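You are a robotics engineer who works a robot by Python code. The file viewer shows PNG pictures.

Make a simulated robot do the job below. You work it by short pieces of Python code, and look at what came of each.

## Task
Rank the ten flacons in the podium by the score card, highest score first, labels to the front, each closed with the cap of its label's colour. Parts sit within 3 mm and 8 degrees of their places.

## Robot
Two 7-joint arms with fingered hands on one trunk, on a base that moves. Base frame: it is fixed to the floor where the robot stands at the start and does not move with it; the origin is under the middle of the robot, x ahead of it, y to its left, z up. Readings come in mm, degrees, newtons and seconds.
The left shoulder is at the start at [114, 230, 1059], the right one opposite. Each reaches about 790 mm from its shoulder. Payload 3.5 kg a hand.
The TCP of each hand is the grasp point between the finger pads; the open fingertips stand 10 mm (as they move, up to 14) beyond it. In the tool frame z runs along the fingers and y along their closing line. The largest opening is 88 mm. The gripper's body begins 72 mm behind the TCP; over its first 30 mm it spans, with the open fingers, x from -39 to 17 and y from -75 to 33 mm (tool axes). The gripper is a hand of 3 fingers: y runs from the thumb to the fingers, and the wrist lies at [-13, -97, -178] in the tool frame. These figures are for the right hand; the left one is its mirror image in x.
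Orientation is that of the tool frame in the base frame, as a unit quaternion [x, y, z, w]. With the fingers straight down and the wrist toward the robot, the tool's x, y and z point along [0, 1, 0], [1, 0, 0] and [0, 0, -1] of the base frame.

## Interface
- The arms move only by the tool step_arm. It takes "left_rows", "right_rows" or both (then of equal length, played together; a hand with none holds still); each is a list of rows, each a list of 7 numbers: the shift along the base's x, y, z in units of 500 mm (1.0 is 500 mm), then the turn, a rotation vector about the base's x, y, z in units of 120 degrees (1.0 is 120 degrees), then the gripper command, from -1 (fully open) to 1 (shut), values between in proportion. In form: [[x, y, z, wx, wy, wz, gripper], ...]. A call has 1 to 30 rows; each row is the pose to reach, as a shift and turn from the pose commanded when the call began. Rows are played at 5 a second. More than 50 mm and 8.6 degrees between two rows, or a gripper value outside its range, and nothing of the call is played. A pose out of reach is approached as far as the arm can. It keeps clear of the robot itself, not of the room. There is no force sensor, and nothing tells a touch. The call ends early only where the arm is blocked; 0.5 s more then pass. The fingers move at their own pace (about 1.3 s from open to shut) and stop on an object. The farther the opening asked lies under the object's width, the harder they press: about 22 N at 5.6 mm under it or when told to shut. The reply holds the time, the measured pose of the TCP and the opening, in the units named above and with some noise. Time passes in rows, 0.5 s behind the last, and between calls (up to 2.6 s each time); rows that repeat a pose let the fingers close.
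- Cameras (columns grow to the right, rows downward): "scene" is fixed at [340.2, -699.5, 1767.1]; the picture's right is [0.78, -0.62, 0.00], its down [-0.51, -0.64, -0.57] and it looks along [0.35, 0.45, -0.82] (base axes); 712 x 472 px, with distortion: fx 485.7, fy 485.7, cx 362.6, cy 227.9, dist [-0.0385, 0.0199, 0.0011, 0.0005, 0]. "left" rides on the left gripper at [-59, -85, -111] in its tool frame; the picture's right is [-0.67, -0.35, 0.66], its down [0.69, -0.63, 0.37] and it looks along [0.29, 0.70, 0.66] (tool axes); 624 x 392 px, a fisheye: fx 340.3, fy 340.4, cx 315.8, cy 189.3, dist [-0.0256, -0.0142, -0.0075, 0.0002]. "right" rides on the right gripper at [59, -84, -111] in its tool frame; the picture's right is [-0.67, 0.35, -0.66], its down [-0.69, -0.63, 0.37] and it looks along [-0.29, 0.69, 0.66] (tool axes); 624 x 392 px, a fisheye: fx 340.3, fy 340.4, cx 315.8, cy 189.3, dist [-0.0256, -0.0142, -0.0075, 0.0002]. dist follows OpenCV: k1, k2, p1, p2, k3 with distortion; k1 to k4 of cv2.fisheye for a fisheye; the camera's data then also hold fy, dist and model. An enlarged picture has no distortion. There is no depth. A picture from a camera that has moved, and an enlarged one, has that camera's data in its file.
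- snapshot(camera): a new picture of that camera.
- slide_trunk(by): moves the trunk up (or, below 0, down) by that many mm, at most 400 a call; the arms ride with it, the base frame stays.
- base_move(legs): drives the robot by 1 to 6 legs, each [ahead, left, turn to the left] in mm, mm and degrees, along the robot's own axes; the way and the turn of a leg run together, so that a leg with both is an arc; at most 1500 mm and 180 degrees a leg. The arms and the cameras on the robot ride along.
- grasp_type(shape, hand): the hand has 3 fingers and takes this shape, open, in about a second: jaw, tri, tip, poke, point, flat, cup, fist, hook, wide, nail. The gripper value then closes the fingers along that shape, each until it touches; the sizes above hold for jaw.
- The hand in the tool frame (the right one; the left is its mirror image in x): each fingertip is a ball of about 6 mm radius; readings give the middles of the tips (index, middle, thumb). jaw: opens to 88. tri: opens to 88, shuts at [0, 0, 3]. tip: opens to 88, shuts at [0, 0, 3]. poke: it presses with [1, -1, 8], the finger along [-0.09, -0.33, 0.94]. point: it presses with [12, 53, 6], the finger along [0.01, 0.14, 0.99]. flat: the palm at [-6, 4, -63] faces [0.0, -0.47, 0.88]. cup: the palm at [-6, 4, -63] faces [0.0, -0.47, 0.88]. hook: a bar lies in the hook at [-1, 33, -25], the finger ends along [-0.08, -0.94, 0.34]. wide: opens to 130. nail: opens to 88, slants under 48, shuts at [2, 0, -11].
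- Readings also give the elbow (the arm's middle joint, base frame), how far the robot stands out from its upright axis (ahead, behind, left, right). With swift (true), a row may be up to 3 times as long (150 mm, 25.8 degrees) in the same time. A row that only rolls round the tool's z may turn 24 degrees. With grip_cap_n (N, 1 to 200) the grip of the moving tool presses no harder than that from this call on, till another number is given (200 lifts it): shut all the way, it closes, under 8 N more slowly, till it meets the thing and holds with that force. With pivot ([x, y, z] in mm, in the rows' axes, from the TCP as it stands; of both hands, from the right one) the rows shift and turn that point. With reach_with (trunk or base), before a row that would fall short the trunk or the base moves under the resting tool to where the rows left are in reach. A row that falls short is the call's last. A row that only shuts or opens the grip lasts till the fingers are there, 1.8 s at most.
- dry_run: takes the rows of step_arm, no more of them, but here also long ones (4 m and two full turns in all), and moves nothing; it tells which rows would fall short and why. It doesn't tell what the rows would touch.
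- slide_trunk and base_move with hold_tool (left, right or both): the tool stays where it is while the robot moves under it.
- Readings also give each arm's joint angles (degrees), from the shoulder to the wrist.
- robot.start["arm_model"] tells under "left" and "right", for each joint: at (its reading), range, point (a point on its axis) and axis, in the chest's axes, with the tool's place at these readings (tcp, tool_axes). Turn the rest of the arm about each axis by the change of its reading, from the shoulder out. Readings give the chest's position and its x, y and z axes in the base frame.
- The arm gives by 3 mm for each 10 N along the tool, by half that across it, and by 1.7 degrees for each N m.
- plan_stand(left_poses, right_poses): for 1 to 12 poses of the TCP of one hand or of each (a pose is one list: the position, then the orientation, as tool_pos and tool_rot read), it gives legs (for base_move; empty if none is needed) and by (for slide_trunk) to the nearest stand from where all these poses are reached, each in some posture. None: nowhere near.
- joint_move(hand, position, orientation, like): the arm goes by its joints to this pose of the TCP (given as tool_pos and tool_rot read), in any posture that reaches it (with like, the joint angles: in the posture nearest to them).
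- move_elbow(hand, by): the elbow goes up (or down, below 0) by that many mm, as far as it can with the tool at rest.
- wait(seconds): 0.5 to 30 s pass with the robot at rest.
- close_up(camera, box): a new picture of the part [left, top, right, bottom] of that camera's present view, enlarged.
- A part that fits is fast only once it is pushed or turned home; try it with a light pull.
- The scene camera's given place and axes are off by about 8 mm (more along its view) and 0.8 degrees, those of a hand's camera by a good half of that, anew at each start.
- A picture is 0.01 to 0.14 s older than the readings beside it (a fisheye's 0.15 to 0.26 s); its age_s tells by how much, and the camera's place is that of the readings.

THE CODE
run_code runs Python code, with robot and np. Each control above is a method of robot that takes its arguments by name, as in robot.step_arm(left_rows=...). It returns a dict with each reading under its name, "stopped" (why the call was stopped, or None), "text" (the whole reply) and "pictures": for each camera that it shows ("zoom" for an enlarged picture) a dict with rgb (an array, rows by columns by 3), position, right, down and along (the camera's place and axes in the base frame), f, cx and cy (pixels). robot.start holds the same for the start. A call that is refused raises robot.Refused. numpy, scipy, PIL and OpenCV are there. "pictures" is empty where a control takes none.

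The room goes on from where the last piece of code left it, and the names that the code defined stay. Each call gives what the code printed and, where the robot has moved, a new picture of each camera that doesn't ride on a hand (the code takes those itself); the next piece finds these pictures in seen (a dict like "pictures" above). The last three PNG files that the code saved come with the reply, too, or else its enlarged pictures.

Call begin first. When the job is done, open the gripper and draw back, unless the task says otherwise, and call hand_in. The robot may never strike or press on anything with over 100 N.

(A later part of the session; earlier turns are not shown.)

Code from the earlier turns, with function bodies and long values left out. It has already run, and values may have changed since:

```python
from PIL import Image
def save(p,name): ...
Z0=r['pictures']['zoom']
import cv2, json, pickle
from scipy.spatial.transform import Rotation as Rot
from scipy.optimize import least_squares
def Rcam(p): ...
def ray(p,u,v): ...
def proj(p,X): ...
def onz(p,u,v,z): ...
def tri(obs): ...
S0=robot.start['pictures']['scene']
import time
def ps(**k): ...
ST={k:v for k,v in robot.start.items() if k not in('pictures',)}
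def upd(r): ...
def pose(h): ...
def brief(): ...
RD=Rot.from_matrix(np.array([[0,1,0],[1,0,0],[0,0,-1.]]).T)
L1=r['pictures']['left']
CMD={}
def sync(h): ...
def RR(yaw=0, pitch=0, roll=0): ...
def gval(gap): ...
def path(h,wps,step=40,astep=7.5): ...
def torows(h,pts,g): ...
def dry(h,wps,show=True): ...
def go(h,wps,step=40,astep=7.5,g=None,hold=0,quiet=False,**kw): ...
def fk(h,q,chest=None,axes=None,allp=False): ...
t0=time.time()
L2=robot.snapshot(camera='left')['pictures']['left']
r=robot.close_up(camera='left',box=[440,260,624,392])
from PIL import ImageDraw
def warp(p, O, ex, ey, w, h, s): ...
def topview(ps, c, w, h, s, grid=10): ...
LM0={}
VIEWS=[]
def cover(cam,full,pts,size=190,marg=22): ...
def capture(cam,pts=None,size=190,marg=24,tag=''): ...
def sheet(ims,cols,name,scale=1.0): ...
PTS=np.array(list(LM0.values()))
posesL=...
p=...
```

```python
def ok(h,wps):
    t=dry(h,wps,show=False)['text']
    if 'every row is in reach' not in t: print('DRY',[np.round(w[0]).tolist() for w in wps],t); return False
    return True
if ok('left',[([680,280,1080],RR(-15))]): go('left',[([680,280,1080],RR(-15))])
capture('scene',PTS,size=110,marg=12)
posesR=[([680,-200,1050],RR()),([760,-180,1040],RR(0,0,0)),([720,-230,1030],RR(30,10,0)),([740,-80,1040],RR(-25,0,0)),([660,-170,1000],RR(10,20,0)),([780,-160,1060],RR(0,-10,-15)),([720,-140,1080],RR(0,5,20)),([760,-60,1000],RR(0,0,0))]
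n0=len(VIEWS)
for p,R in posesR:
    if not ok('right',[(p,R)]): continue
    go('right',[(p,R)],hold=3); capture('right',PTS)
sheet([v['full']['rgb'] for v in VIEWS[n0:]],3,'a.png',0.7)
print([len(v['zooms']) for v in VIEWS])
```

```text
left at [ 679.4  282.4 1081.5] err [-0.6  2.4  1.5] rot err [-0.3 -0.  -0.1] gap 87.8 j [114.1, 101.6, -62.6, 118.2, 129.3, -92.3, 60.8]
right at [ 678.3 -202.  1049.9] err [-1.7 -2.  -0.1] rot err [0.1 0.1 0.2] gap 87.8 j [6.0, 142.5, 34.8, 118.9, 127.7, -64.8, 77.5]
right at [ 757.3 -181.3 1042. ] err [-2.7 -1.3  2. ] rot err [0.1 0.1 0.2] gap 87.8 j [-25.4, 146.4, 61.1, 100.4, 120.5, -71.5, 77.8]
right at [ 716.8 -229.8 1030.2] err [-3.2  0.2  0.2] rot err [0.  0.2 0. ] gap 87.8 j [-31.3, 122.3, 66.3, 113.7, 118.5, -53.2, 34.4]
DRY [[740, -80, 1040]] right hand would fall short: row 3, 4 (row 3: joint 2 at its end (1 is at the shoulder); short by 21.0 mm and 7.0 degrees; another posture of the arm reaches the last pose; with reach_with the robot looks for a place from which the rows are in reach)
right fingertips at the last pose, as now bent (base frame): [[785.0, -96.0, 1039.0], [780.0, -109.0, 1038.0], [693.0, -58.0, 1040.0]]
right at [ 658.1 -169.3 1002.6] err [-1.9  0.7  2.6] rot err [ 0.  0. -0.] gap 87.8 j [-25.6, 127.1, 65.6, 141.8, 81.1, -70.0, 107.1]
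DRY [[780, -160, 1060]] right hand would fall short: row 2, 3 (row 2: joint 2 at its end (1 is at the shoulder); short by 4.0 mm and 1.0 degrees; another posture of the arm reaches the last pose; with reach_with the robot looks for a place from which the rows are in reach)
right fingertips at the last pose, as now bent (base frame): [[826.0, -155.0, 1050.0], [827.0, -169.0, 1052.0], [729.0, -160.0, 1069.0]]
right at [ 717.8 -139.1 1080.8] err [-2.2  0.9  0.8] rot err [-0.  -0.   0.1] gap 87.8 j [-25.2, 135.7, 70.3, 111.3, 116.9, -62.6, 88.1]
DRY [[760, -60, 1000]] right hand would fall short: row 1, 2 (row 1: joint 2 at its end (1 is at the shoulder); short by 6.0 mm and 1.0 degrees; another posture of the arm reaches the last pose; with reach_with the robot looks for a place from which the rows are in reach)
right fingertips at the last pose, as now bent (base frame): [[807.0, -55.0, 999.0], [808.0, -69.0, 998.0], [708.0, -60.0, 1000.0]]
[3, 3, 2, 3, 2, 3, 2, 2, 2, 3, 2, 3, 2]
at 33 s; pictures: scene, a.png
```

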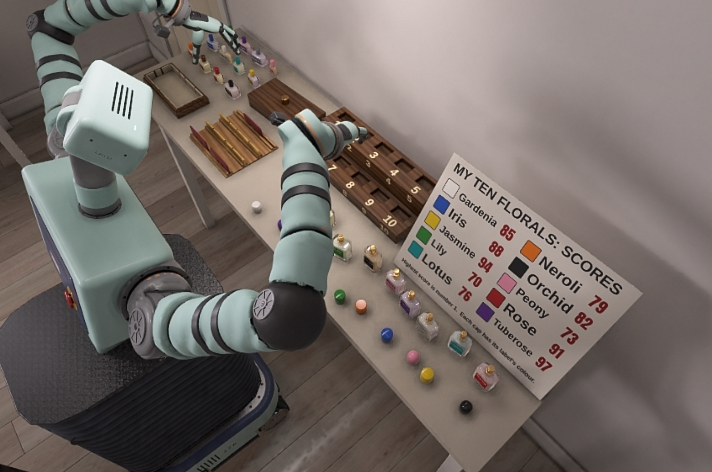

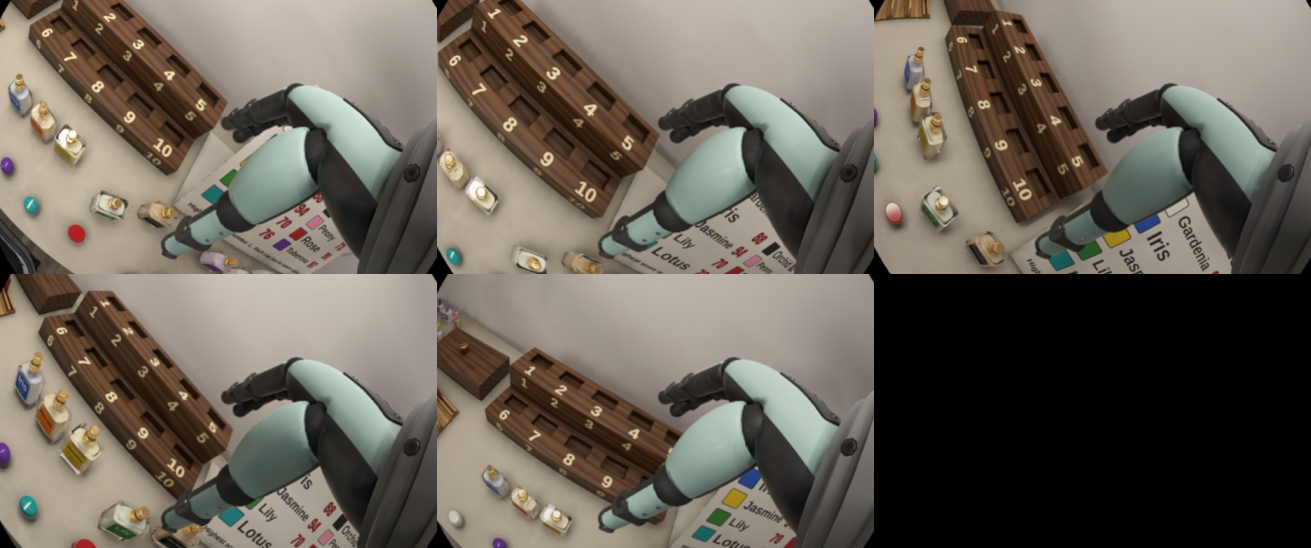

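```python
from scipy import ndimage as ndi
PYAW=np.radians(1.8)
def lm_axes(name):
    ey=np.array([np.sin(PYAW),-np.cos(PYAW),0]); fx=np.array([np.cos(PYAW),np.sin(PYAW),0])
    return (ey,-fx) if name[0]=='T' else (ey,np.array([0,0,-1.]))
def detect_num(p,name,X,size=56,s=5,dbg=None):
    ex,ey=lm_axes(name)
    n=np.cross(ey,ex); d=p['position']-X
    if abs(n@d)/np.linalg.norm(d)<0.25: return None
    im,okm,XX=warp(p,X,ex,ey,size,size,s)
    if okm.mean()<0.3: return None
    f=im.astype(float); g=f[...,1]
    cream=(f[...,0]>=f[...,1]-6)&(f[...,1]>f[...,2]+8)&(f[...,1]>0.8*f[...,0])
    bg=np.percentile(g[okm],30)
    if cream.sum()<200: return None
    fg=np.percentile(g[cream&okm],90)
    if fg<bg+35: return None
    m=(g>(bg+fg)/2)&okm
    lab,nl=ndi.label(m); comps=[]
    for k in range(1,nl+1):
        mk=lab==k; a=mk.sum()/s/s
        if a<25 or a>400: continue
        dm=ndi.binary_dilation(mk,iterations=3)
        if (~okm[dm]).any() or mk[0].any() or mk[-1].any() or mk[:,0].any() or mk[:,-1].any(): continue
        if cream[mk].mean()<0.5: continue
        jj,ii=np.nonzero(mk); hh=np.ptp(jj)/s
        comps.append((np.hypot(ii.mean()-(im.shape[1]-1)/2,jj.mean()-(im.shape[0]-1)/2)/s,a,hh,mk))
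    lo,hi=((19,26) if name[0]=='T' else (11,21))
    comps=[c for c in comps if lo<c[2]<hi]; comps.sort(key=lambda c:c[0])
    need=2 if name[1:]=='10' else 1
    if len(comps)<need: return None
    mk=np.any([c[3] for c in comps[:need]],0)
    C=XX[mk].mean(0)
    if np.linalg.norm(C-X)>size*0.36: return None
    if dbg is not None: dbg.append(im)
    return C,mk.sum()/s/s,comps[0][2]
def dirs_for(v,LM,cor=None,size=56):
    out={}
    for name,X in LM.items():
        best=None
        for z in v['zooms']:
            zz=cor(z) if cor else z
            uv=proj(zz,X)[0]; H,W=z['rgb'].shape[:2]
            if not(0<uv[0]<W and 0<uv[1]<H): continue
            r=detect_num(zz,name,X,size)
            if r is None: continue
            d=Rcam(zz)@(r[0]-zz['position']); d/=np.linalg.norm(d)
            if best is None or z['f']>best[3]: best=(d,r[1],r[2],z['f'])
        if best: out[name]=best
    return out
for v in VIEWS:
    v['obs']=dirs_for(v,LM0,size=70)
    print(v['cam'],{k:int(o[1]) for k,o in v['obs'].items()})
```

```text
left {'T6': 205, 'F6': 164, 'T1': 145, 'F1': 122, 'T7': 141, 'F7': 110, 'T2': 206, 'F2': 147, 'T8': 222, 'F8': 172, 'T3': 207, 'F3': 147, 'T9': 212, 'F9': 160, 'T4': 211, 'F4': 147, 'T10': 349, 'F10': 261, 'T5': 224, 'F5': 152}
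left {'T6': 196, 'F6': 175, 'T1': 162, 'F1': 122, 'T7': 145, 'F7': 115, 'T2': 194, 'F2': 147, 'T8': 220, 'F8': 184, 'T3': 203, 'F3': 151, 'T9': 210, 'F9': 167, 'T4': 201, 'F4': 150, 'T10': 346, 'F10': 271, 'T5': 215, 'F5': 152}
left {'T6': 201, 'F6': 163, 'T1': 169, 'F1': 110, 'T7': 139, 'F7': 116, 'T2': 203, 'F2': 133, 'T8': 217, 'F8': 175, 'T3': 208, 'F3': 128, 'T9': 216, 'F9': 170, 'T4': 209, 'F4': 154, 'T10': 359, 'F10': 279, 'T5': 230, 'F5': 165}
left {'T6': 201, 'F6': 197, 'T1': 165, 'F1': 126, 'T7': 141, 'F7': 126, 'T2': 194, 'F2': 149, 'T8': 211, 'F8': 202, 'T3': 193, 'F3': 146, 'T9': 203, 'F9': 179, 'T4': 193, 'F4': 149, 'T10': 332, 'F10': 284, 'T5': 207, 'F5': 152}
left {'T6': 204, 'F6': 162, 'T1': 176, 'F1': 108, 'T7': 143, 'F7': 114, 'T2': 211, 'F2': 133, 'T8': 216, 'F8': 172, 'T3': 219, 'F3': 150, 'T9': 215, 'F9': 167, 'T4': 212, 'F4': 124, 'T10': 353, 'F10': 257, 'T5': 234, 'F5': 135}
left {'T6': 198, 'T1': 163, 'F1': 122, 'T7': 146, 'T2': 193, 'F2': 148, 'T8': 237, 'T3': 200, 'F3': 154, 'T9': 209, 'T4': 199, 'F4': 152, 'T10': 342, 'T5': 212, 'F5': 152}
left {'T1': 140, 'F1': 65, 'T7': 138, 'F7': 121, 'T2': 195, 'F2': 140, 'T8': 214, 'F8': 187, 'T3': 198, 'F3': 151, 'T9': 211, 'F9': 174, 'T4': 201, 'F4': 153, 'T10': 349, 'F10': 280, 'T5': 214, 'F5': 155}
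scene {'T6': 196, 'T1': 153, 'F1': 98, 'T7': 131, 'T2': 178, 'F2': 125, 'T8': 203, 'T3': 176, 'F3': 117, 'T9': 192, 'F9': 53, 'T4': 177, 'F4': 129, 'T10': 317, 'F10': 156, 'T5': 187, 'F5': 135}
right {'T6': 211, 'F6': 161, 'T1': 182, 'F1': 107, 'T7': 149, 'F7': 124, 'T2': 216, 'F2': 128, 'T8': 229, 'F8': 148, 'T3': 214, 'F3': 121, 'T9': 206, 'F9': 165, 'T4': 197, 'F4': 126, 'T10': 342, 'F10': 214, 'T5': 213, 'F5': 133}
right {'T6': 218, 'T1': 183, 'F1': 97, 'T7': 154, 'T2': 223, 'F2': 116, 'T8': 210, 'F8': 188, 'T3': 190, 'F3': 130, 'T9': 203, 'F9': 180, 'T4': 194, 'F4': 124, 'T10': 328, 'F10': 278, 'T5': 201, 'F5': 134}
right {'T6': 211, 'T1': 179, 'F1': 110, 'T7': 146, 'F7': 124, 'T2': 215, 'F2': 134, 'T8': 214, 'F8': 152, 'T3': 205, 'F3': 127, 'T9': 204, 'F9': 141, 'T4': 198, 'F4': 128, 'T10': 335, 'F10': 233, 'T5': 212, 'F5': 140}
right {'T6': 210, 'F6': 155, 'T1': 187, 'F1': 112, 'T7': 146, 'F7': 120, 'T2': 226, 'F2': 130, 'T8': 212, 'F8': 157, 'T3': 204, 'F3': 129, 'T9': 205, 'F9': 142, 'T4': 203, 'F4': 124, 'T10': 328, 'F10': 252, 'T5': 214, 'F5': 147}
right {'T6': 206, 'F6': 159, 'T1': 170, 'F1': 106, 'T7': 145, 'F7': 121, 'T2': 204, 'F2': 130, 'T8': 221, 'F8': 165, 'T3': 202, 'F3': 158, 'T9': 204, 'F9': 172, 'T4': 193, 'F4': 124}
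at 33 s; pictures: none, as the robot has not moved
```

```python
np.set_printoptions(precision=2,suppress=True,linewidth=170)
MOUNT={}
for h,sg in (('left',-1),('right',1)):
    ts=[];rs=[]
    for v in VIEWS:
        if v['cam']!=h: continue
        p,R=v['tool']; ts.append(R.inv().apply(v['full']['position']-p)); rs.append(R.inv()*Rot.from_matrix(Rcam(v['full']).T))
    ts=np.array(ts); Rm=Rot.concatenate(rs).mean(); MOUNT[h]=(ts.mean(0),Rm)
    print(h,ts.mean(0),ts.std(0),np.degrees([(r*Rm.inv()).as_rotvec() for r in rs]).std(0)); print(Rm.as_matrix().T.round(4).tolist())
def prior_tool(v):
    h=v['cam']; t,Rm=MOUNT[h]
    Rc=Rot.from_matrix(Rcam(v['full']).T); R2=Rc*Rm.inv(); p2=v['full']['position']-R2.apply(t)
    p1,R1=v['tool']
    return (p1+p2)/2,Rot.concatenate([R1,R2]).mean()
def bundle(views,LM,HE0=None,sig_p=0.9,sig_r=0.1,verbose=True):
    names=list(LM); nv=len(views)
    pri=[prior_tool(v) if v['cam']!='scene' else None for v in views]
    def unpack(x):
        he={'left':x[0:6],'right':x[6:12],'scene':x[12:18]}
        return he,x[18:18+6*nv].reshape(nv,6),x[18+6*nv:].reshape(-1,3)
    def campose(i,he,dv):
        v=views[i]; h=v['cam']; e=he[h]
        if h=='scene':
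            return v['full']['position']+e[:3],Rot.from_matrix(Rcam(v['full']).T)*Rot.from_rotvec(np.radians(e[3:])),None
        p,R=pri[i]; p=p+dv[i,:3]; R=Rot.from_rotvec(np.radians(dv[i,3:]))*R
        t,Rm=MOUNT[h]
        return p+R.apply(t+e[:3]),R*Rm*Rot.from_rotvec(np.radians(e[3:])),(p,R)
    def res(x,detail=False):
        he,dv,L=unpack(x); out=[];det=[]
        for i,v in enumerate(views):
            c,Rc,_=campose(i,he,dv)
            ks=[k for k in v['obs'] if k in LM]
            if not ks: continue
            X=L[[names.index(k) for k in ks]]; d=Rc.apply(np.array([v['obs'][k][0] for k in ks]))
            w=X-c; e=w-(w*d).sum(1)[:,None]*d
            sg=0.25 if v['cam']=='scene' else 0.15
            n=np.linalg.norm(e,axis=1)/sg
            out.append((e/sg/((1+(n/2)**2)**0.25)[:,None]).ravel()); det.append((i,dict(zip(ks,np.linalg.norm(e,axis=1)))))
        if detail: return det
        out.append((dv/[sig_p,sig_p,sig_p,sig_r,sig_r,sig_r]).ravel())
        out.append(he['left']/[4,4,4,.5,.5,.5]); out.append(he['right']/[4,4,4,.5,.5,.5]); out.append(he['scene']/[10,10,10,.8,.8,.8])
        out.append(((L-np.array([LM[k] for k in names]))/50).ravel())
        return np.concatenate(out)
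    x0=np.concatenate([np.zeros(18+6*nv),np.array([LM[k] for k in names]).ravel()])
    s=least_squares(res,x0,max_nfev=60)
    he,dv,L=unpack(s.x); cov=np.linalg.inv(s.jac.T@s.jac); sd=np.sqrt(np.diag(cov))
    for i,v in enumerate(views):
        c,Rc,tl=campose(i,he,dv); v['campose']=(c,Rc); v['toolfit']=tl
    if verbose:
        for j,k in enumerate(he): print(k,he[k],'sd',sd[6*j:6*j+6])
        for i,d in res(s.x,True): print(i,views[i]['cam'],dv[i],'med %.2f'%np.median(list(d.values())),{k:round(e,1) for k,e in d.items() if e>0.5})
    return he,dict(zip(names,L))
def clean(v):
    ref={}
    for k in LM0: ref[k]=np.median([w['obs'][k][1] for w in VIEWS if k in w.get('obs',{})])
    v['obs']={k:o for k,o in v['obs'].items() if 0.8<o[1]/ref[k]<1.25}
for v in VIEWS: clean(v)
HE,LM=bundle(VIEWS,LM0)
for k in sorted(LM,key=lambda k:(k[0],int(k[1:]))): print(k,LM[k])
```

```text
left [ -57.67  -85.41 -109.95] [0.8  0.89 0.7 ] [0.07 0.05 0.07]
[[-0.6698, -0.3488, 0.6555], [0.686, -0.6287, 0.3664], [0.2843, 0.6951, 0.6603]]
right [  58.66  -83.43 -110.24] [1.35 1.03 1.06] [0.09 0.05 0.03]
[[-0.6706, 0.3482, -0.655], [-0.6847, -0.6304, 0.3658], [-0.2856, 0.6937, 0.6612]]
left [-2.73 -3.25  1.43 -0.53  0.18  0.11] sd [1.09 1.27 1.39 0.13 0.11 0.14]
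right [-2.    2.1  -1.33 -0.4  -0.27 -0.  ] sd [1.2  1.38 1.46 0.13 0.13 0.14]
scene [-3.22  0.58  3.88  0.51 -0.07  0.17] sd [4.36 3.83 4.56 0.18 0.19 0.15]
0 left [-0.4  -1.   -1.95  0.11  0.09 -0.07] med 0.05 {'T1': np.float64(1.0)}
1 left [-0.67  0.57  0.34  0.05  0.06 -0.06] med 0.05 {}
2 left [ 0.18  0.58  0.33  0.1  -0.02 -0.12] med 0.03 {}
3 left [-0.18  0.67  0.52 -0.03 -0.    0.05] med 0.04 {}
4 left [ 0.2   0.49  1.15 -0.24 -0.15  0.12] med 0.05 {}
5 left [-0.38 -1.38 -0.05 -0.05  0.05  0.03] med 0.04 {}
6 left [ 0.77 -0.33 -0.47  0.02 -0.03  0.05] med 0.04 {'T1': np.float64(1.1)}
7 scene [ 0.  0.  0.  0. -0. -0.] med 0.06 {}
8 right [ 0.3   0.28 -1.21  0.02  0.04 -0.04] med 0.05 {}
9 right [-0.73  0.1   0.57 -0.02  0.03 -0.05] med 0.05 {}
10 right [ 1.57 -1.01  0.61  0.01 -0.05  0.04] med 0.04 {}
11 right [-0.63  0.98 -0.12 -0.03 -0.03  0.03] med 0.04 {}
12 right [0.03 0.03 0.24 0.03 0.02 0.01] med 0.04 {}
F1 [858.87  91.52 870.74]
F2 [861.5   17.48 871.08]
F3 [864.27 -57.19 871.17]
F4 [ 867.08 -131.41  870.94]
F5 [ 869.64 -204.58  871.37]
F6 [780.98  89.23 817.37]
F7 [783.61  14.68 819.8 ]
F8 [786.28 -59.17 817.39]
F9 [ 788.91 -133.41  817.48]
F10 [ 791.6  -208.41  816.65]
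T1 [876.07  92.19 889.93]
T2 [879.29  18.16 889.86]
T3 [882.5  -56.59 889.71]
T4 [ 884.9  -130.84  889.46]
T5 [ 888.19 -203.86  889.34]
T6 [799.02  89.8  835.78]
T7 [804.37  15.39 835.71]
T8 [804.53 -58.59 835.55]
T9 [ 807.49 -132.85  835.43]
T10 [ 809.46 -207.83  835.33]
at 33 s; pictures: none, as the robot has not moved
```

```python
print(fk('right',[130.7,52.0,-80.1,114.6,115.6,-104.6,125.2]))
print(ST['right_elbow'],ST['left_elbow'])
wp=[([600,-330,1130],RR())]
if ok('right',wp): go('right',wp)
try:
    r=upd(robot.joint_move(hand='right',position=[620,-300,1130],orientation=RD.as_quat().tolist(),like=[125,85,-70,118,130,-100,75]))
    print(r['stopped']); CMD['right']=[np.array([620,-300,1130.]),RD]
except robot.Refused as e: print(e)
brief()
```

```text
(array([ 688.76,  -21.51, 1013.89]), array([[ 0.  ,  1.  , -0.01],
       [ 1.  , -0.  , -0.  ],
       [-0.  , -0.01, -1.  ]]))
[427.8, -435.8, 1215.2] [394.4, 507.1, 1154.0]
right at [ 597.9 -329.3 1132.5] err [-2.1  0.7  2.5] rot err [0.08 0.08 0.08] gap 87.8 j [-4.1, 109.7, 71.4, 114.5, 145.4, -118.0, 82.5]
None
left [ 678.6  281.5 1082.3] rot vs down [ -0.16   0.   -15.11] gap 87.8 j [115.3, 101.6, -63.1, 118.1, 129.8, -93.0, 61.1] elb [395.1, 505.5, 1155.0]
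right [ 620.8 -301.9 1130.8] rot vs down [0.   0.   0.08] gap 87.8 j [120.4, 105.1, -54.1, 121.4, 142.5, -116.0, 87.4] elb [371.1, -510.0, 1158.6]
t 38.1 base [200.2, 2.5, -0.0] chest [256.8, -0.3, 1038.9] trunk [-125.0, 330.0] out [545.0, 238.0, 576.0, 578.0]
at 38 s; pictures: scene
```

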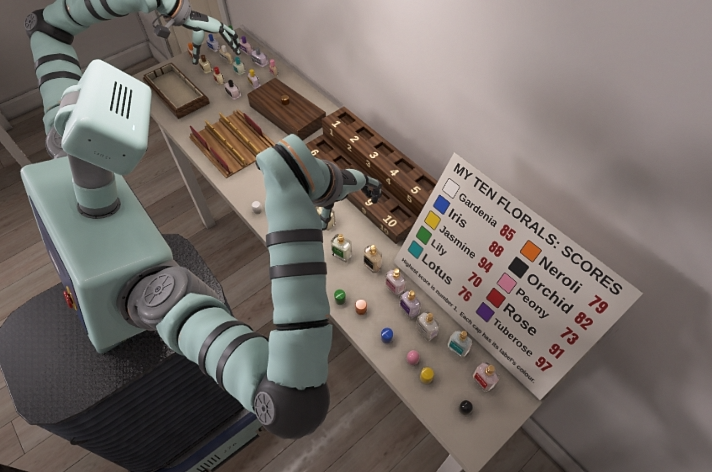

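```python
for name,wp in {
 'rose':[([690,-620,1000],RR()),([690,-620,830],RR())],
 'black':[([630,-620,1000],RR()),([630,-620,810],RR())],
 'green':[([600,-280,1000],RR()),([600,-280,810],RR())],
 'purple':[([600,-40,1000],RR()),([600,-40,810],RR())],
 'white':[([590,50,1000],RR()),([590,50,810],RR())],
 'p1':[([700,-100,1050],RR()),([910,92,1050],RR(2)),([910,92,930],RR(2))],
 'p2':[([700,-100,1050],RR()),([912,18,1050],RR(2)),([912,18,930],RR(2))],
 'p3':[([700,-100,1050],RR()),([915,-56,1050],RR(2)),([915,-56,930],RR(2))],
 'p5':[([700,-100,1050],RR()),([920,-204,1050],RR(2)),([920,-204,930],RR(2))],
 'p6':[([700,-100,1050],RR()),([832,90,1000],RR(2)),([832,90,870],RR(2))],
 }.items():
    print(name,ok('right',wp))
for name,wp in {
 'green':[([600,0,1000],RR()),([600,-280,1000],RR()),([600,-280,810],RR())],
 'p5':[([700,0,1050],RR()),([920,-204,1050],RR(2)),([920,-204,930],RR(2))],
 'p4':[([700,0,1050],RR()),([918,-130,1050],RR(2)),([918,-130,930],RR(2))],
 }.items():
    print('left',name,ok('left',wp))
```

```text
rose True
black True
DRY [[600, -280, 1000], [600, -280, 810]] right hand would fall short: row 4, 5 (row 4: joint 1, 4 at its end (1 is at the shoulder); short by 32.0 mm and 0.0 degrees; another posture of the arm reaches the last pose; with reach_with the robot looks for a place from which the rows are in reach)
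right fingertips at the last pose, as now bent (base frame): [[649.0, -275.0, 808.0], [650.0, -289.0, 807.0], [550.0, -280.0, 809.0]]
green False
purple True
white True
DRY [[700, -100, 1050], [910, 92, 1050], [910, 92, 930]] right hand would fall short: row 7, 8 (row 7: the arm is stretched; short by 24.0 mm and 0.0 degrees; another posture of the arm reaches the last pose; with reach_with the robot looks for a place from which the rows are in reach)
right fingertips at the last pose, as now bent (base frame): [[959.0, 99.0, 928.0], [960.0, 85.0, 927.0], [860.0, 90.0, 929.0]]
p1 False
p2 True
p3 True
p5 True
p6 True
DRY [[600, 0, 1000], [600, -280, 1000], [600, -280, 810]] left hand would fall short: row 7, 8, 9, 10, 11 (row 7: the arm would meet the robot's body; short by 17.0 mm and 0.0 degrees; no clear posture reaches the last pose from here; it does with the base -71.0 mm ahead and -71.0 to the left; it does with the tool turned by [-30.0, 0.0, 0.0] degrees about the base axes; with reach_with the robot looks for a place from which the rows are in reach)
left fingertips at the last pose, as now bent (base frame): [[647.0, -284.0, 809.0], [648.0, -270.0, 808.0], [548.0, -279.0, 810.0]]
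left green False
DRY [[700, 0, 1050], [920, -204, 1050], [920, -204, 930]] left hand would fall short: row 7, 8, 9, 10 (row 7: the arm would meet the robot's body; short by 36.0 mm and 0.0 degrees; no clear posture reaches the last pose from here; it does with the base 200.0 mm ahead and 0.0 to the left; with reach_with the robot looks for a place from which the rows are in reach)
left fingertips at the last pose, as now bent (base frame): [[968.0, -207.0, 929.0], [968.0, -193.0, 928.0], [868.0, -205.0, 930.0]]
left p5 False
DRY [[700, 0, 1050], [918, -130, 1050], [918, -130, 930]] left hand would fall short: row 8, 9, 10 (row 8: the arm would meet the robot's body; short by 57.0 mm and 0.0 degrees; no clear posture reaches the last pose from here; it does with the base 100.0 mm ahead and 0.0 to the left; it does with the tool turned by [-20.0, -22.0, 0.0] degrees about the base axes; with reach_with the robot looks for a place from which the rows are in reach)
left fingertips at the last pose, as now bent (base frame): [[966.0, -133.0, 929.0], [966.0, -119.0, 928.0], [866.0, -131.0, 930.0]]
left p4 False
at 38 s; pictures: scene
```

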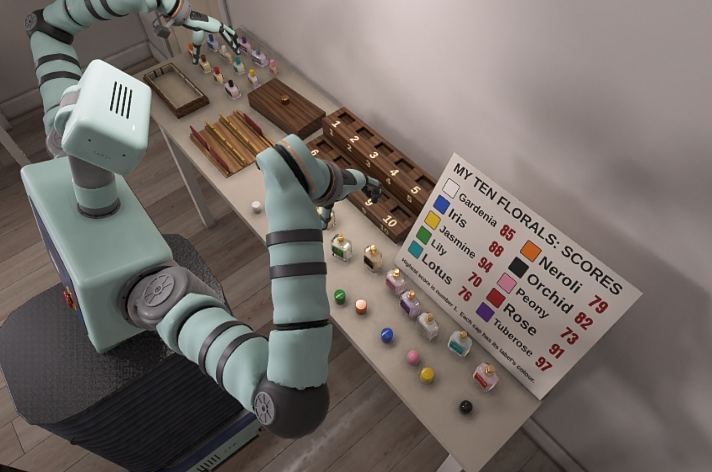

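```python
def corr(v,p):
    c,Rc=v['campose']; q=dict(p); M=Rc.as_matrix()
    q['position']=c; q['right']=M[:,0]; q['down']=M[:,1]; q['along']=M[:,2]; return q
def init_pose(v):
    h=v['cam']; e=HE[h]
    if h=='scene':
        v['campose']=(v['full']['position']+e[:3],Rot.from_matrix(Rcam(v['full']).T)*Rot.from_rotvec(np.radians(e[3:]))); return
    p,R=prior_tool(v); t,Rm=MOUNT[h]
    v['campose']=(p+R.apply(t+e[:3]),R*Rm*Rot.from_rotvec(np.radians(e[3:]))); v['toolfit']=(p,R)
SV=[v for v in VIEWS if v['cam']=='scene'][0]
S0c=corr(SV,S0)
TZ=797.
FL0={'iris':(295,190),'neroli':(310,203),'jasmine':(326,217),'lily':(341,250),'orchid':(373,261),'peony':(395,282),'tuberose':(409,304),'gardenia':(428,327),'lotus':(459,345),'rose':(486,378)}
FL0={k:onz(S0c,*u,TZ+25) for k,u in FL0.items()}
CP0={'white':(256.5,207),'purple':(282.5,225),'teal':(293.5,243.5),'red':(317,261),'green':(340,296.5),'orange':(361,307),'blue':(387,335),'pink':(413.5,357),'yellow':(427.5,375),'black':(466,407)}
CP0={k:onz(S0c,*u,TZ+12) for k,u in CP0.items()}
print(FL0,CP0)
OBJ=np.array(list(FL0.values())+list(CP0.values()))
SUR=[]
def near_pts(h,P,d=330):
    c=CMD[h][0]+CMD[h][1].apply(MOUNT[h][0]); P=np.array(P); return P[np.linalg.norm(P-c,axis=1)<d]
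for p,R in [([620,-660,960],RR(0,10)),([620,-540,960],RR(0,10)),([630,-420,960],RR(0,10)),([640,-300,970],RR(0,10))]:
    if not ok('right',[(p,R)]): continue
    go('right',[(p,R)],hold=3); v=capture('right',np.vstack([near_pts('right',OBJ,340),PTS]),size=200,marg=34); init_pose(v); SUR.append(v)
sheet([v['full']['rgb'] for v in SUR],2,'a.png',1)
print([len(v['zooms']) for v in SUR])
```

```text
{'iris': array([691.67,  24.43, 822.  ]), 'neroli': array([697.34, -33.76, 822.  ]), 'jasmine': array([702.89, -93.6 , 822.  ]), 'lily': array([ 673.99, -192.22,  822.  ]), 'orchid': array([ 713.02, -261.55,  822.  ]), 'peony': array([ 716.68, -334.09,  822.  ]), 'tuberose': array([ 705.08, -393.7 ,  822.  ]), 'gardenia': array([ 700.75, -458.26,  822.  ]), 'lotus': array([ 723.3 , -527.02,  822.  ]), 'rose': array([ 716.34, -608.94,  822.  ])} {'white': array([590.2 ,  49.05, 809.  ]), 'purple': array([610.79, -38.5 , 809.  ]), 'teal': array([ 601.59, -100.24,  809.  ]), 'red': array([ 617.01, -174.63,  809.  ]), 'green': array([ 603.48, -280.85,  809.  ]), 'orange': array([ 623.83, -329.67,  809.  ]), 'blue': array([ 626.25, -414.34,  809.  ]), 'pink': array([ 637.69, -484.69,  809.  ]), 'yellow': array([ 634.61, -529.99,  809.  ]), 'black': array([ 649.89, -622.59,  809.  ])}
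right at [ 618.8 -658.9  958.2] err [-1.2  1.1 -1.8] rot err [-0.17 -0.06  0.07] gap 87.8 j [128.4, 133.1, -110.6, 83.1, 135.2, -63.2, -15.0]
right at [ 618.4 -540.1  959. ] err [-1.6 -0.1 -1. ] rot err [-0.17 -0.06  0.07] gap 87.8 j [120.1, 140.1, -101.3, 113.6, 117.0, -55.6, 11.1]
right at [ 631.  -420.1  960.1] err [ 1.  -0.1  0.1] rot err [-0.17 -0.06  0.07] gap 87.8 j [115.4, 135.5, -93.9, 134.6, 98.1, -55.7, 45.3]
right at [ 642.  -299.5  969.5] err [ 2.   0.5 -0.5] rot err [-0.24 -0.14 -0.1 ] gap 87.8 j [55.2, 127.0, -27.7, 144.3, 89.8, -54.2, 84.0]
[2, 3, 5, 6]
at 47 s; pictures: scene, a.png
```

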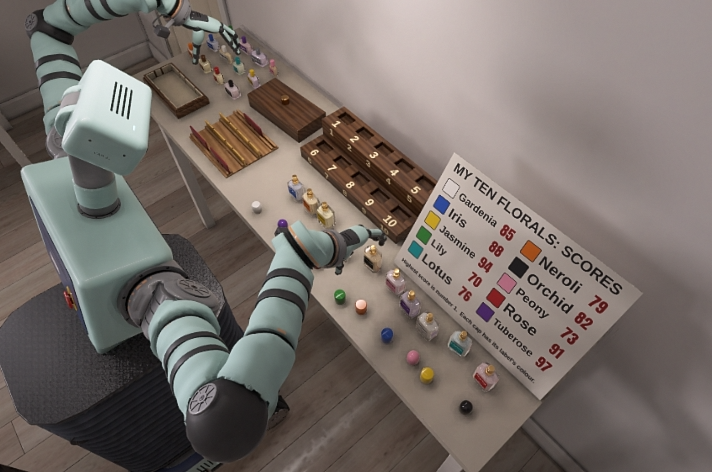

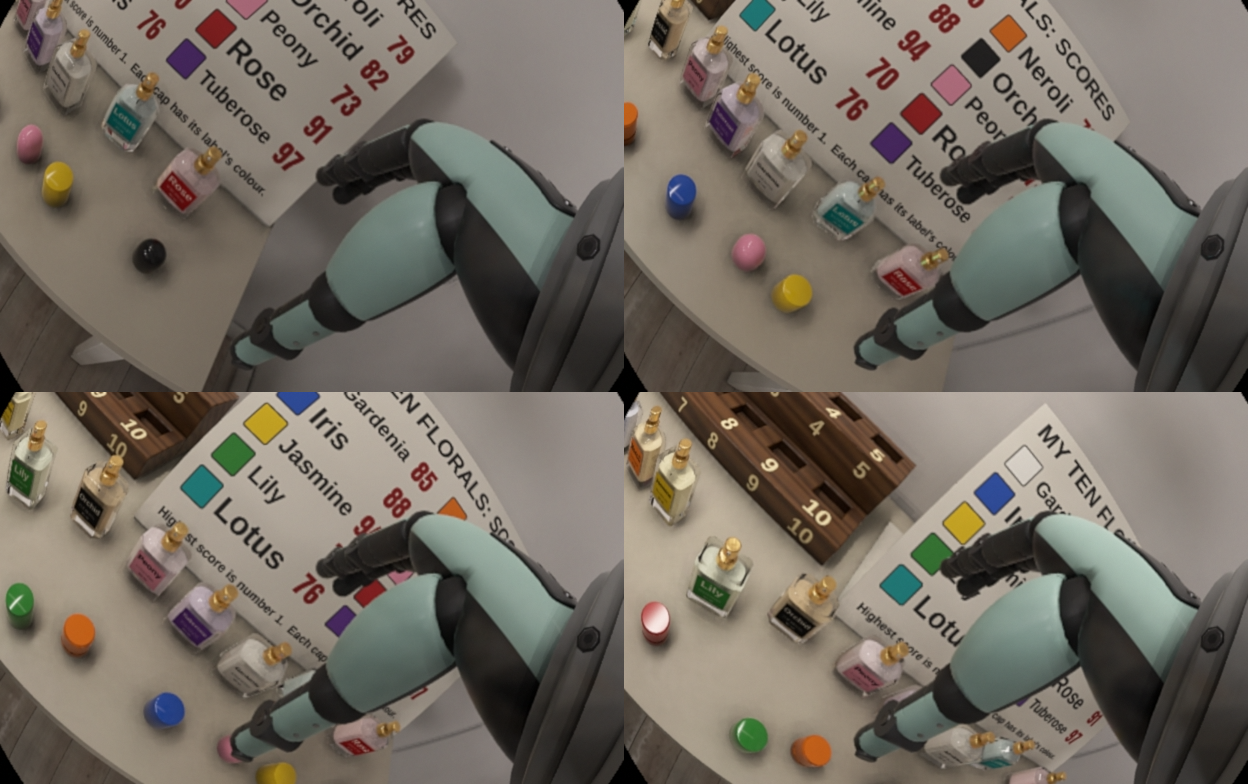

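```python
def locate(v,show=True):
    init_pose(v); h=v['cam']
    v['obs']=dirs_for(v,LM,cor=lambda z:corr(v,z),size=50); clean(v)
    ks=list(v['obs'])
    if len(ks)<3:
        if show: print('locate: too few',ks)
        return
    c0,Rc0=v['campose']; D=np.array([v['obs'][k][0] for k in ks]); X=np.array([LM[k] for k in ks])
    def res(x,det=False):
        c=c0+x[:3]; Rc=Rot.from_rotvec(np.radians(x[3:]))*Rc0; d=Rc.apply(D); w=X-c; e=w-(w*d).sum(1)[:,None]*d
        n=np.linalg.norm(e,axis=1)
        if det: return n
        return np.concatenate([(e/0.1/((1+(n/0.2)**2)**0.25)[:,None]).ravel(),x/[1.3,1.3,1.3,.15,.15,.15]])
    s=least_squares(res,np.zeros(6)); x=s.x
    c=c0+x[:3]; Rc=Rot.from_rotvec(np.radians(x[3:]))*Rc0; v['campose']=(c,Rc)
    if h!='scene':
        t,Rm=MOUNT[h]; e=HE[h]; R=Rc*(Rm*Rot.from_rotvec(np.radians(e[3:]))).inv(); v['toolfit']=(c-R.apply(t+e[:3]),R)
    if show: print('locate',h,len(ks),'corr',x,'res med/max %.2f %.2f'%(np.median(res(x,True)),res(x,True).max()), ('tool-cmd',v['toolfit'][0]-v['cmd'][0],np.degrees((v['toolfit'][1]*v['cmd'][1].inv()).as_rotvec())) if h!='scene' else '')
def vwarp(v,O,ex,ey,w,h,s):
    out=None
    for p in [v['full']]+sorted(v['zooms'],key=lambda z:z['f']):
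        im,okm,X=warp(corr(v,p),O,ex,ey,w,h,s)
        if out is None: out=im; okk=okm
        elif p['f']>v['full']['f']*0.8:
            okm=ndi.binary_erosion(okm,iterations=1,border_value=1); out[okm]=im[okm]; okk|=okm
    return out,okk,X
def upcam(v,X,w=80,h=110,s=5):
    c=v['campose'][0]; d=np.array(X)-c; dist=np.linalg.norm(d); d/=dist
    ex=np.cross(d,[0,0,1.]); ex/=np.linalg.norm(ex); ey=np.cross(d,ex)
    im,okm,_=vwarp(v,X,ex,ey,w,h,s)
    return {'rgb':im,'ok':okm,'position':c,'right':ex,'down':ey,'along':d,'f':dist*s,'cx':(im.shape[1]-1)/2,'cy':(im.shape[0]-1)/2}
for p,R in [([660,-170,970],RR(0,10)),([660,-50,970],RR(0,10))]:
    if not ok('right',[(p,R)]): continue
    go('right',[(p,R)],hold=3); v=capture('right',np.vstack([near_pts('right',OBJ,340),PTS]),size=200,marg=34); init_pose(v); SUR.append(v)
for v in SUR: locate(v)
ims=[upcam(SUR[i],FL0[k]+[0,0,12],70,100,5)['rgb'] for i,k in [(0,'rose'),(0,'lotus'),(1,'gardenia'),(2,'tuberose'),(2,'peony'),(3,'orchid'),(3,'lily'),(4,'jasmine')]]
sheet(ims,4,'a.png')
sheet([v['full']['rgb'] for v in SUR[4:]],2,'b.png',1)
```

```text
right at [ 659.2 -170.2  969.1] err [-0.8 -0.2 -0.9] rot err [-0.24 -0.14 -0.1 ] gap 87.8 j [-2.3, 145.5, 37.4, 138.1, 89.6, -58.1, 115.2]
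DRY [[660, -50, 970]] right hand would fall short: row 2 (row 2: joint 2 at its end (1 is at the shoulder); short by 59.0 mm and 0.0 degrees; another posture of the arm reaches the last pose; with reach_with the robot looks for a place from which the rows are in reach)
right fingertips at the last pose, as now bent (base frame): [[709.0, -45.0, 977.0], [710.0, -59.0, 976.0], [611.0, -50.0, 960.0]]
locate: too few []
locate: too few []
locate right 18 corr [-0.51 -0.22 -1.16 -0.01 -0.02  0.03] res med/max 0.08 0.29 ('tool-cmd', array([-0.05, -0.02, -1.16]), array([-0.19, -0.05,  0.15]))
locate right 19 corr [-0.05 -1.43 -0.79  0.02 -0.03  0.05] res med/max 0.03 0.09 ('tool-cmd', array([ 1.7 , -0.93, -1.81]), array([-0.18, -0.1 , -0.01]))
locate right 20 corr [ 0.67 -0.02 -0.04 -0.17  0.1  -0.03] res med/max 0.06 0.33 ('tool-cmd', array([-1.  , -0.16, -0.67]), array([-0.37, -0.02, -0.08]))
at 49 s; pictures: scene, a.png, b.png
```

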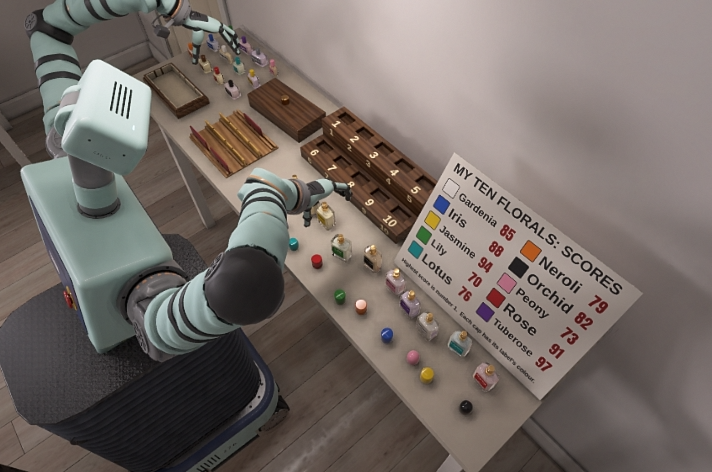

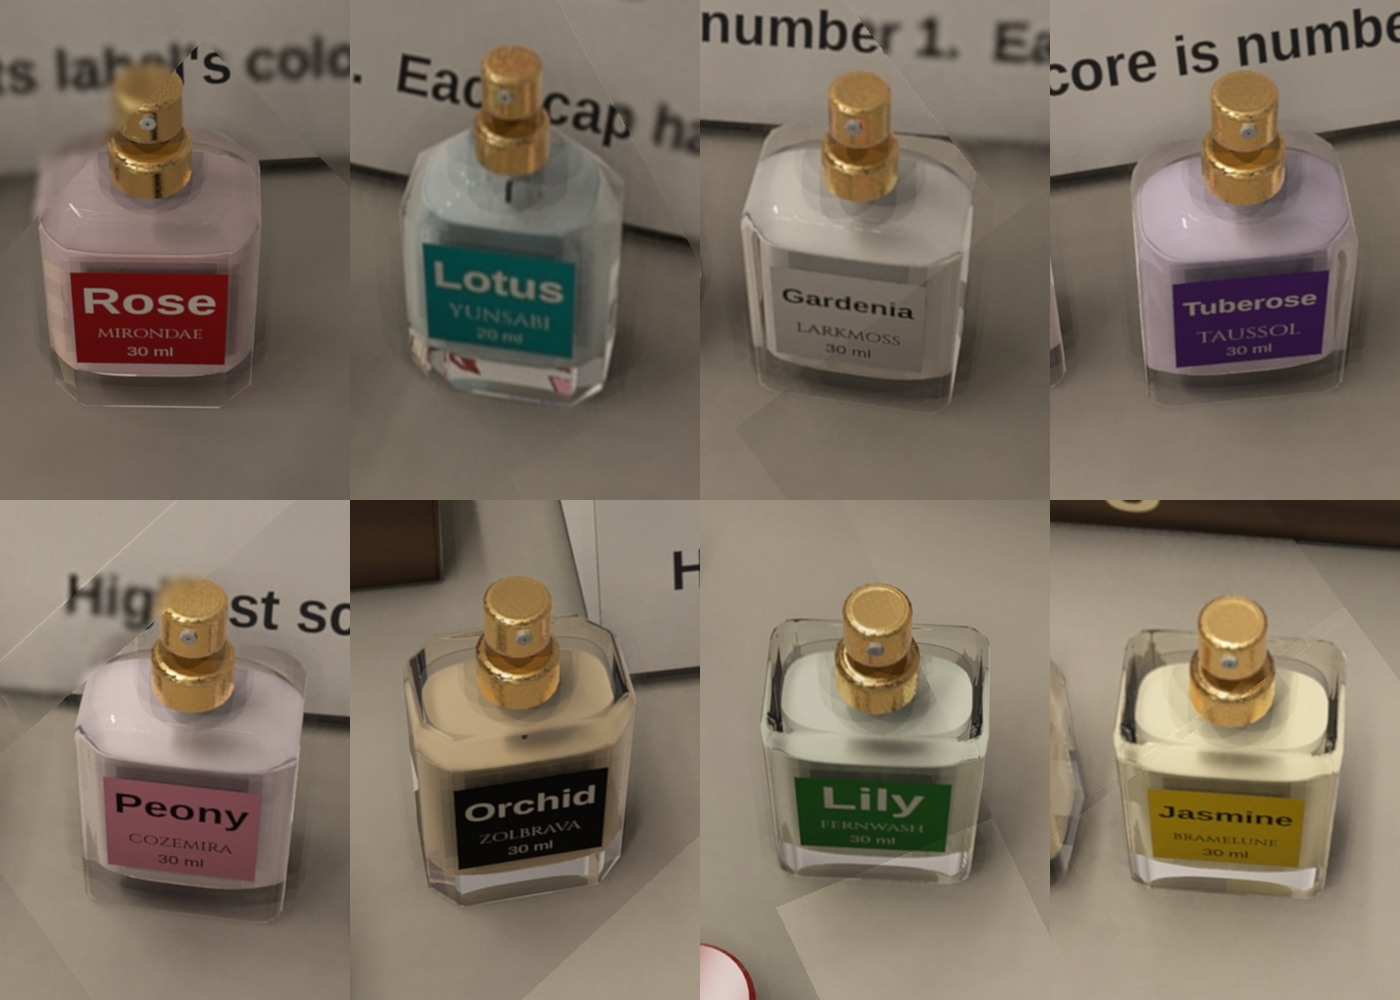

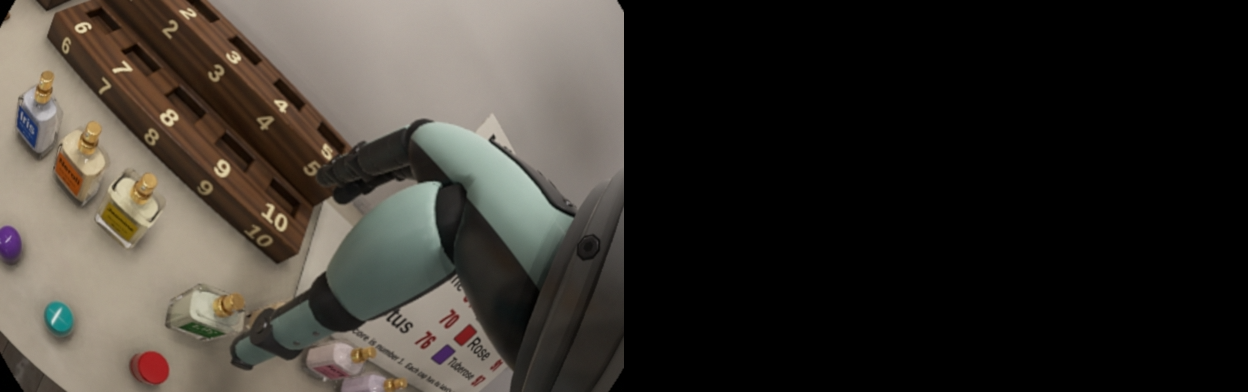

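```python
def gridimg(im,c,s,grid,ax=('y','x')):
    I=Image.fromarray(im); d=ImageDraw.Draw(I,'RGBA'); H,W=im.shape[:2]; w=W/s; h=H/s
    for y in np.arange(np.ceil((c[1]-w/2)/grid)*grid,c[1]+w/2,grid):
        i=(c[1]-y)*s+(W-1)/2; d.line([(i,0),(i,H)],fill=(0,255,255,60)); d.text((i+1,0),'%d'%y,fill=(255,255,0,255))
    for x in np.arange(np.ceil((c[0]-h/2)/grid)*grid,c[0]+h/2,grid):
        j=(c[0]-x)*s+(H-1)/2; d.line([(0,j),(W,j)],fill=(0,255,255,60)); d.text((0,j),'%d'%x,fill=(255,255,0,255))
    return np.array(I)
def vtop(v,c,w,h,s,grid=10,gain=1):
    im,_,_=vwarp(v,c,[0,-1,0],[-1,0,0],w,h,s)
    im=np.clip(im*float(gain),0,255).astype(np.uint8)
    return gridimg(im,c,s,grid) if grid else im
# podium frame
Fp=np.array([LM['F%d'%i] for i in range(1,6)]); Fq=np.array([LM['F%d'%i] for i in range(6,11)])
print(np.degrees(np.arctan(-np.polyfit(Fp[:,1],Fp[:,0],1)[0])),np.degrees(np.arctan(-np.polyfit(Fq[:,1],Fq[:,0],1)[0])))
PYAW=np.radians(2.08); PX=np.array([np.cos(PYAW),np.sin(PYAW),0]); PY=np.array([-np.sin(PYAW),np.cos(PYAW),0])
def pview(v,c,w,h,s,gain=1.6):
    im,_,_=vwarp(v,c,-PY,-PX,w,h,s); im=np.clip(im*float(gain),0,255).astype(np.uint8)
    return gridimg(im,[0,0],s,10)
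c8=np.array([834,-58,835.55]); c3=np.array([912,-55.2,889.7])
sheet([pview(VIEWS[i],c,70,50,8) for c in (c8,c3) for i in (1,5,9,3)],2,'a.png')
```

```text
2.0964620305306454 2.044309051136472
at 49 s; pictures: a.png
```

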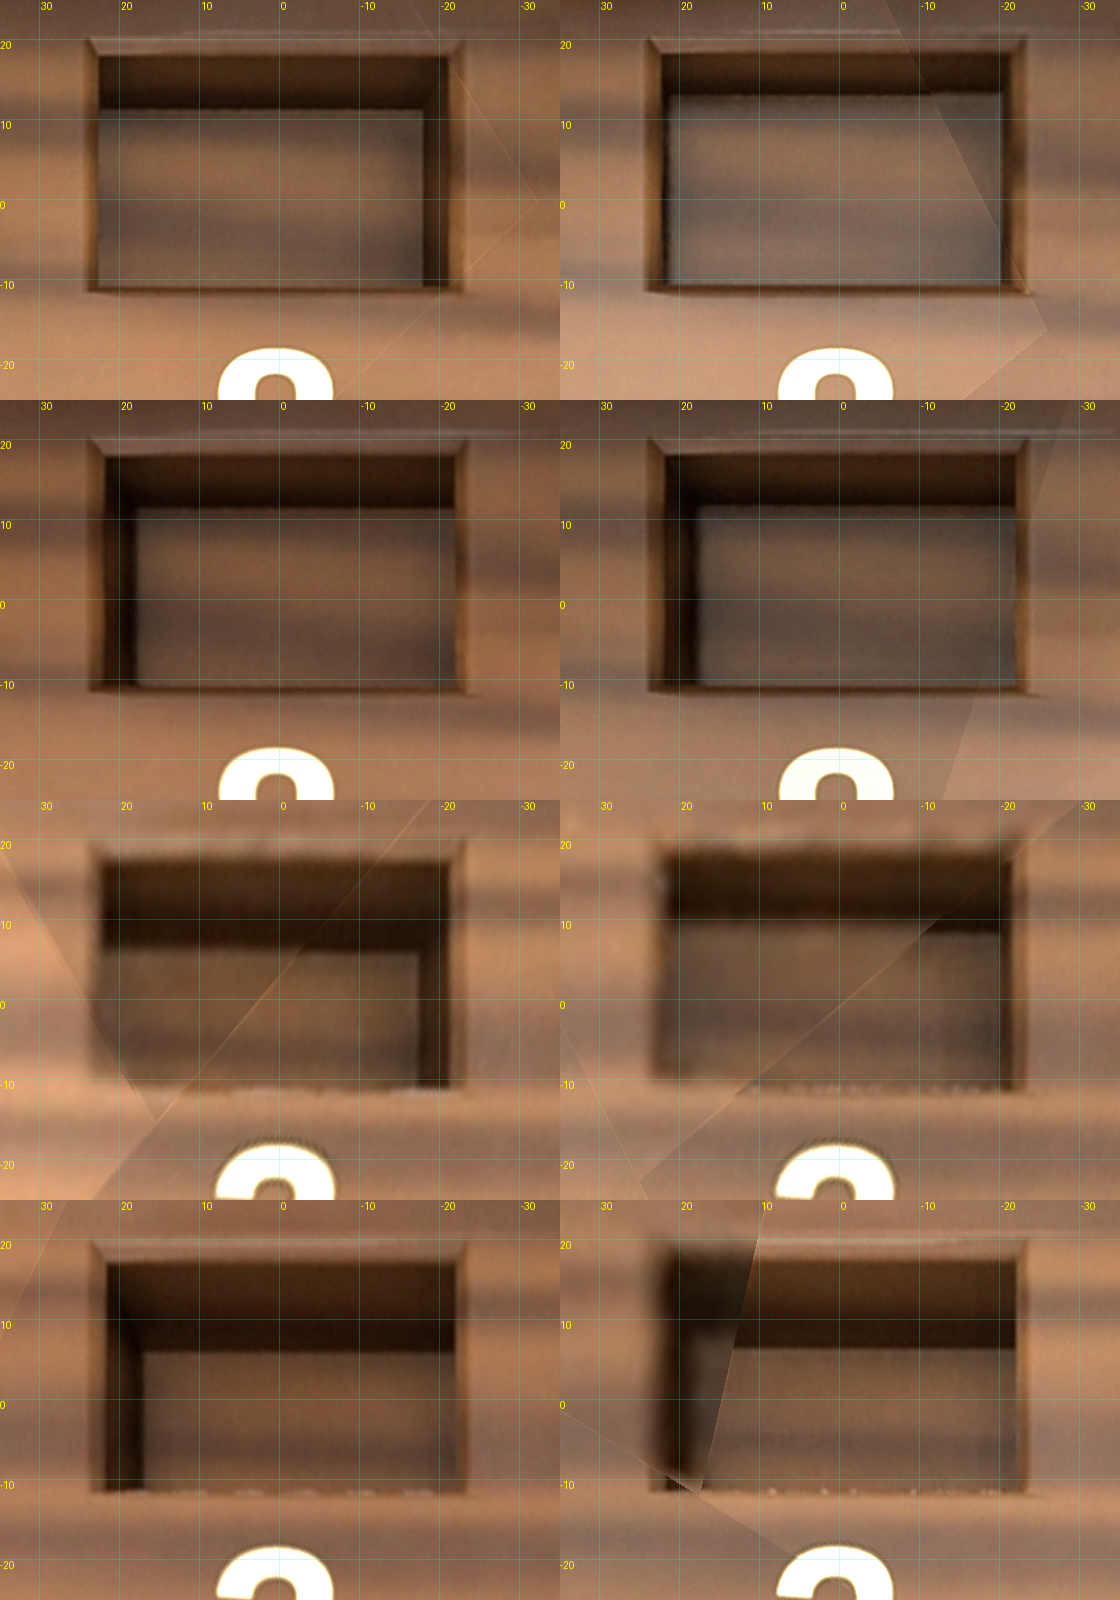

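```python
PITCH=74.2
PK={}
for i in range(5):
    PK[i+1]=c3+4.05*PX+0.5*PY+(2-i)*PITCH*PY; PK[i+6]=c8+4.1*PX+0.45*PY+(2-i)*PITCH*PY
for n,c,i,xa in ((8,c8,1,11.2),(8,c8,5,13.0),(8,c8,9,11.4),(3,c3,9,5.9)):
    o=VIEWS[i]['campose'][0]; A=c+xa*PX; d=A-o; t=((c+18.6*PX-o)@PX)/(d@PX); print(n,'floor z',(o+t*d)[2], 'depth',c[2]-(o+t*d)[2])
def pv2(v,n):
    im=pview(v,PK[n],70,50,8); I=Image.fromarray(im); d=ImageDraw.Draw(I)
    for sx in(-1,1):
        for sy in(-1,1):
            x=279.5+sx*23.5*8; y=199.5+sy*15.85*8; d.line([(x-5,y),(x+5,y)],fill=(0,255,0)); d.line([(x,y-5),(x,y+5)],fill=(0,255,0))
    return np.array(I)
sheet([pv2(VIEWS[1],1),pv2(VIEWS[5],1),pv2(VIEWS[9],5),pv2(VIEWS[3],5),pv2(VIEWS[1],6),pv2(VIEWS[5],6),pv2(VIEWS[9],10),pv2(VIEWS[3],10)],2,'a.png')
# front face of the podium for the table height
O=np.mean(Fq,0); O[2]=815
ims=[]
for v in (SUR[3],SUR[4],VIEWS[4]):
    im,_,_=vwarp(v,O-60*PY,-PY,[0,0,-1],130,60,8); ims.append(gridimg(im,[815,0],8,10))
sheet(ims,1,'b.png')
```

```text
8 floor z 822.0350162898028 depth 13.514983710197157
8 floor z 822.3361636177938 depth 13.213836382206182
8 floor z 822.1461168390315 depth 13.403883160968462
3 floor z 875.9082737730175 depth 13.791726226982519
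at 49 s; pictures: a.png, b.png
```

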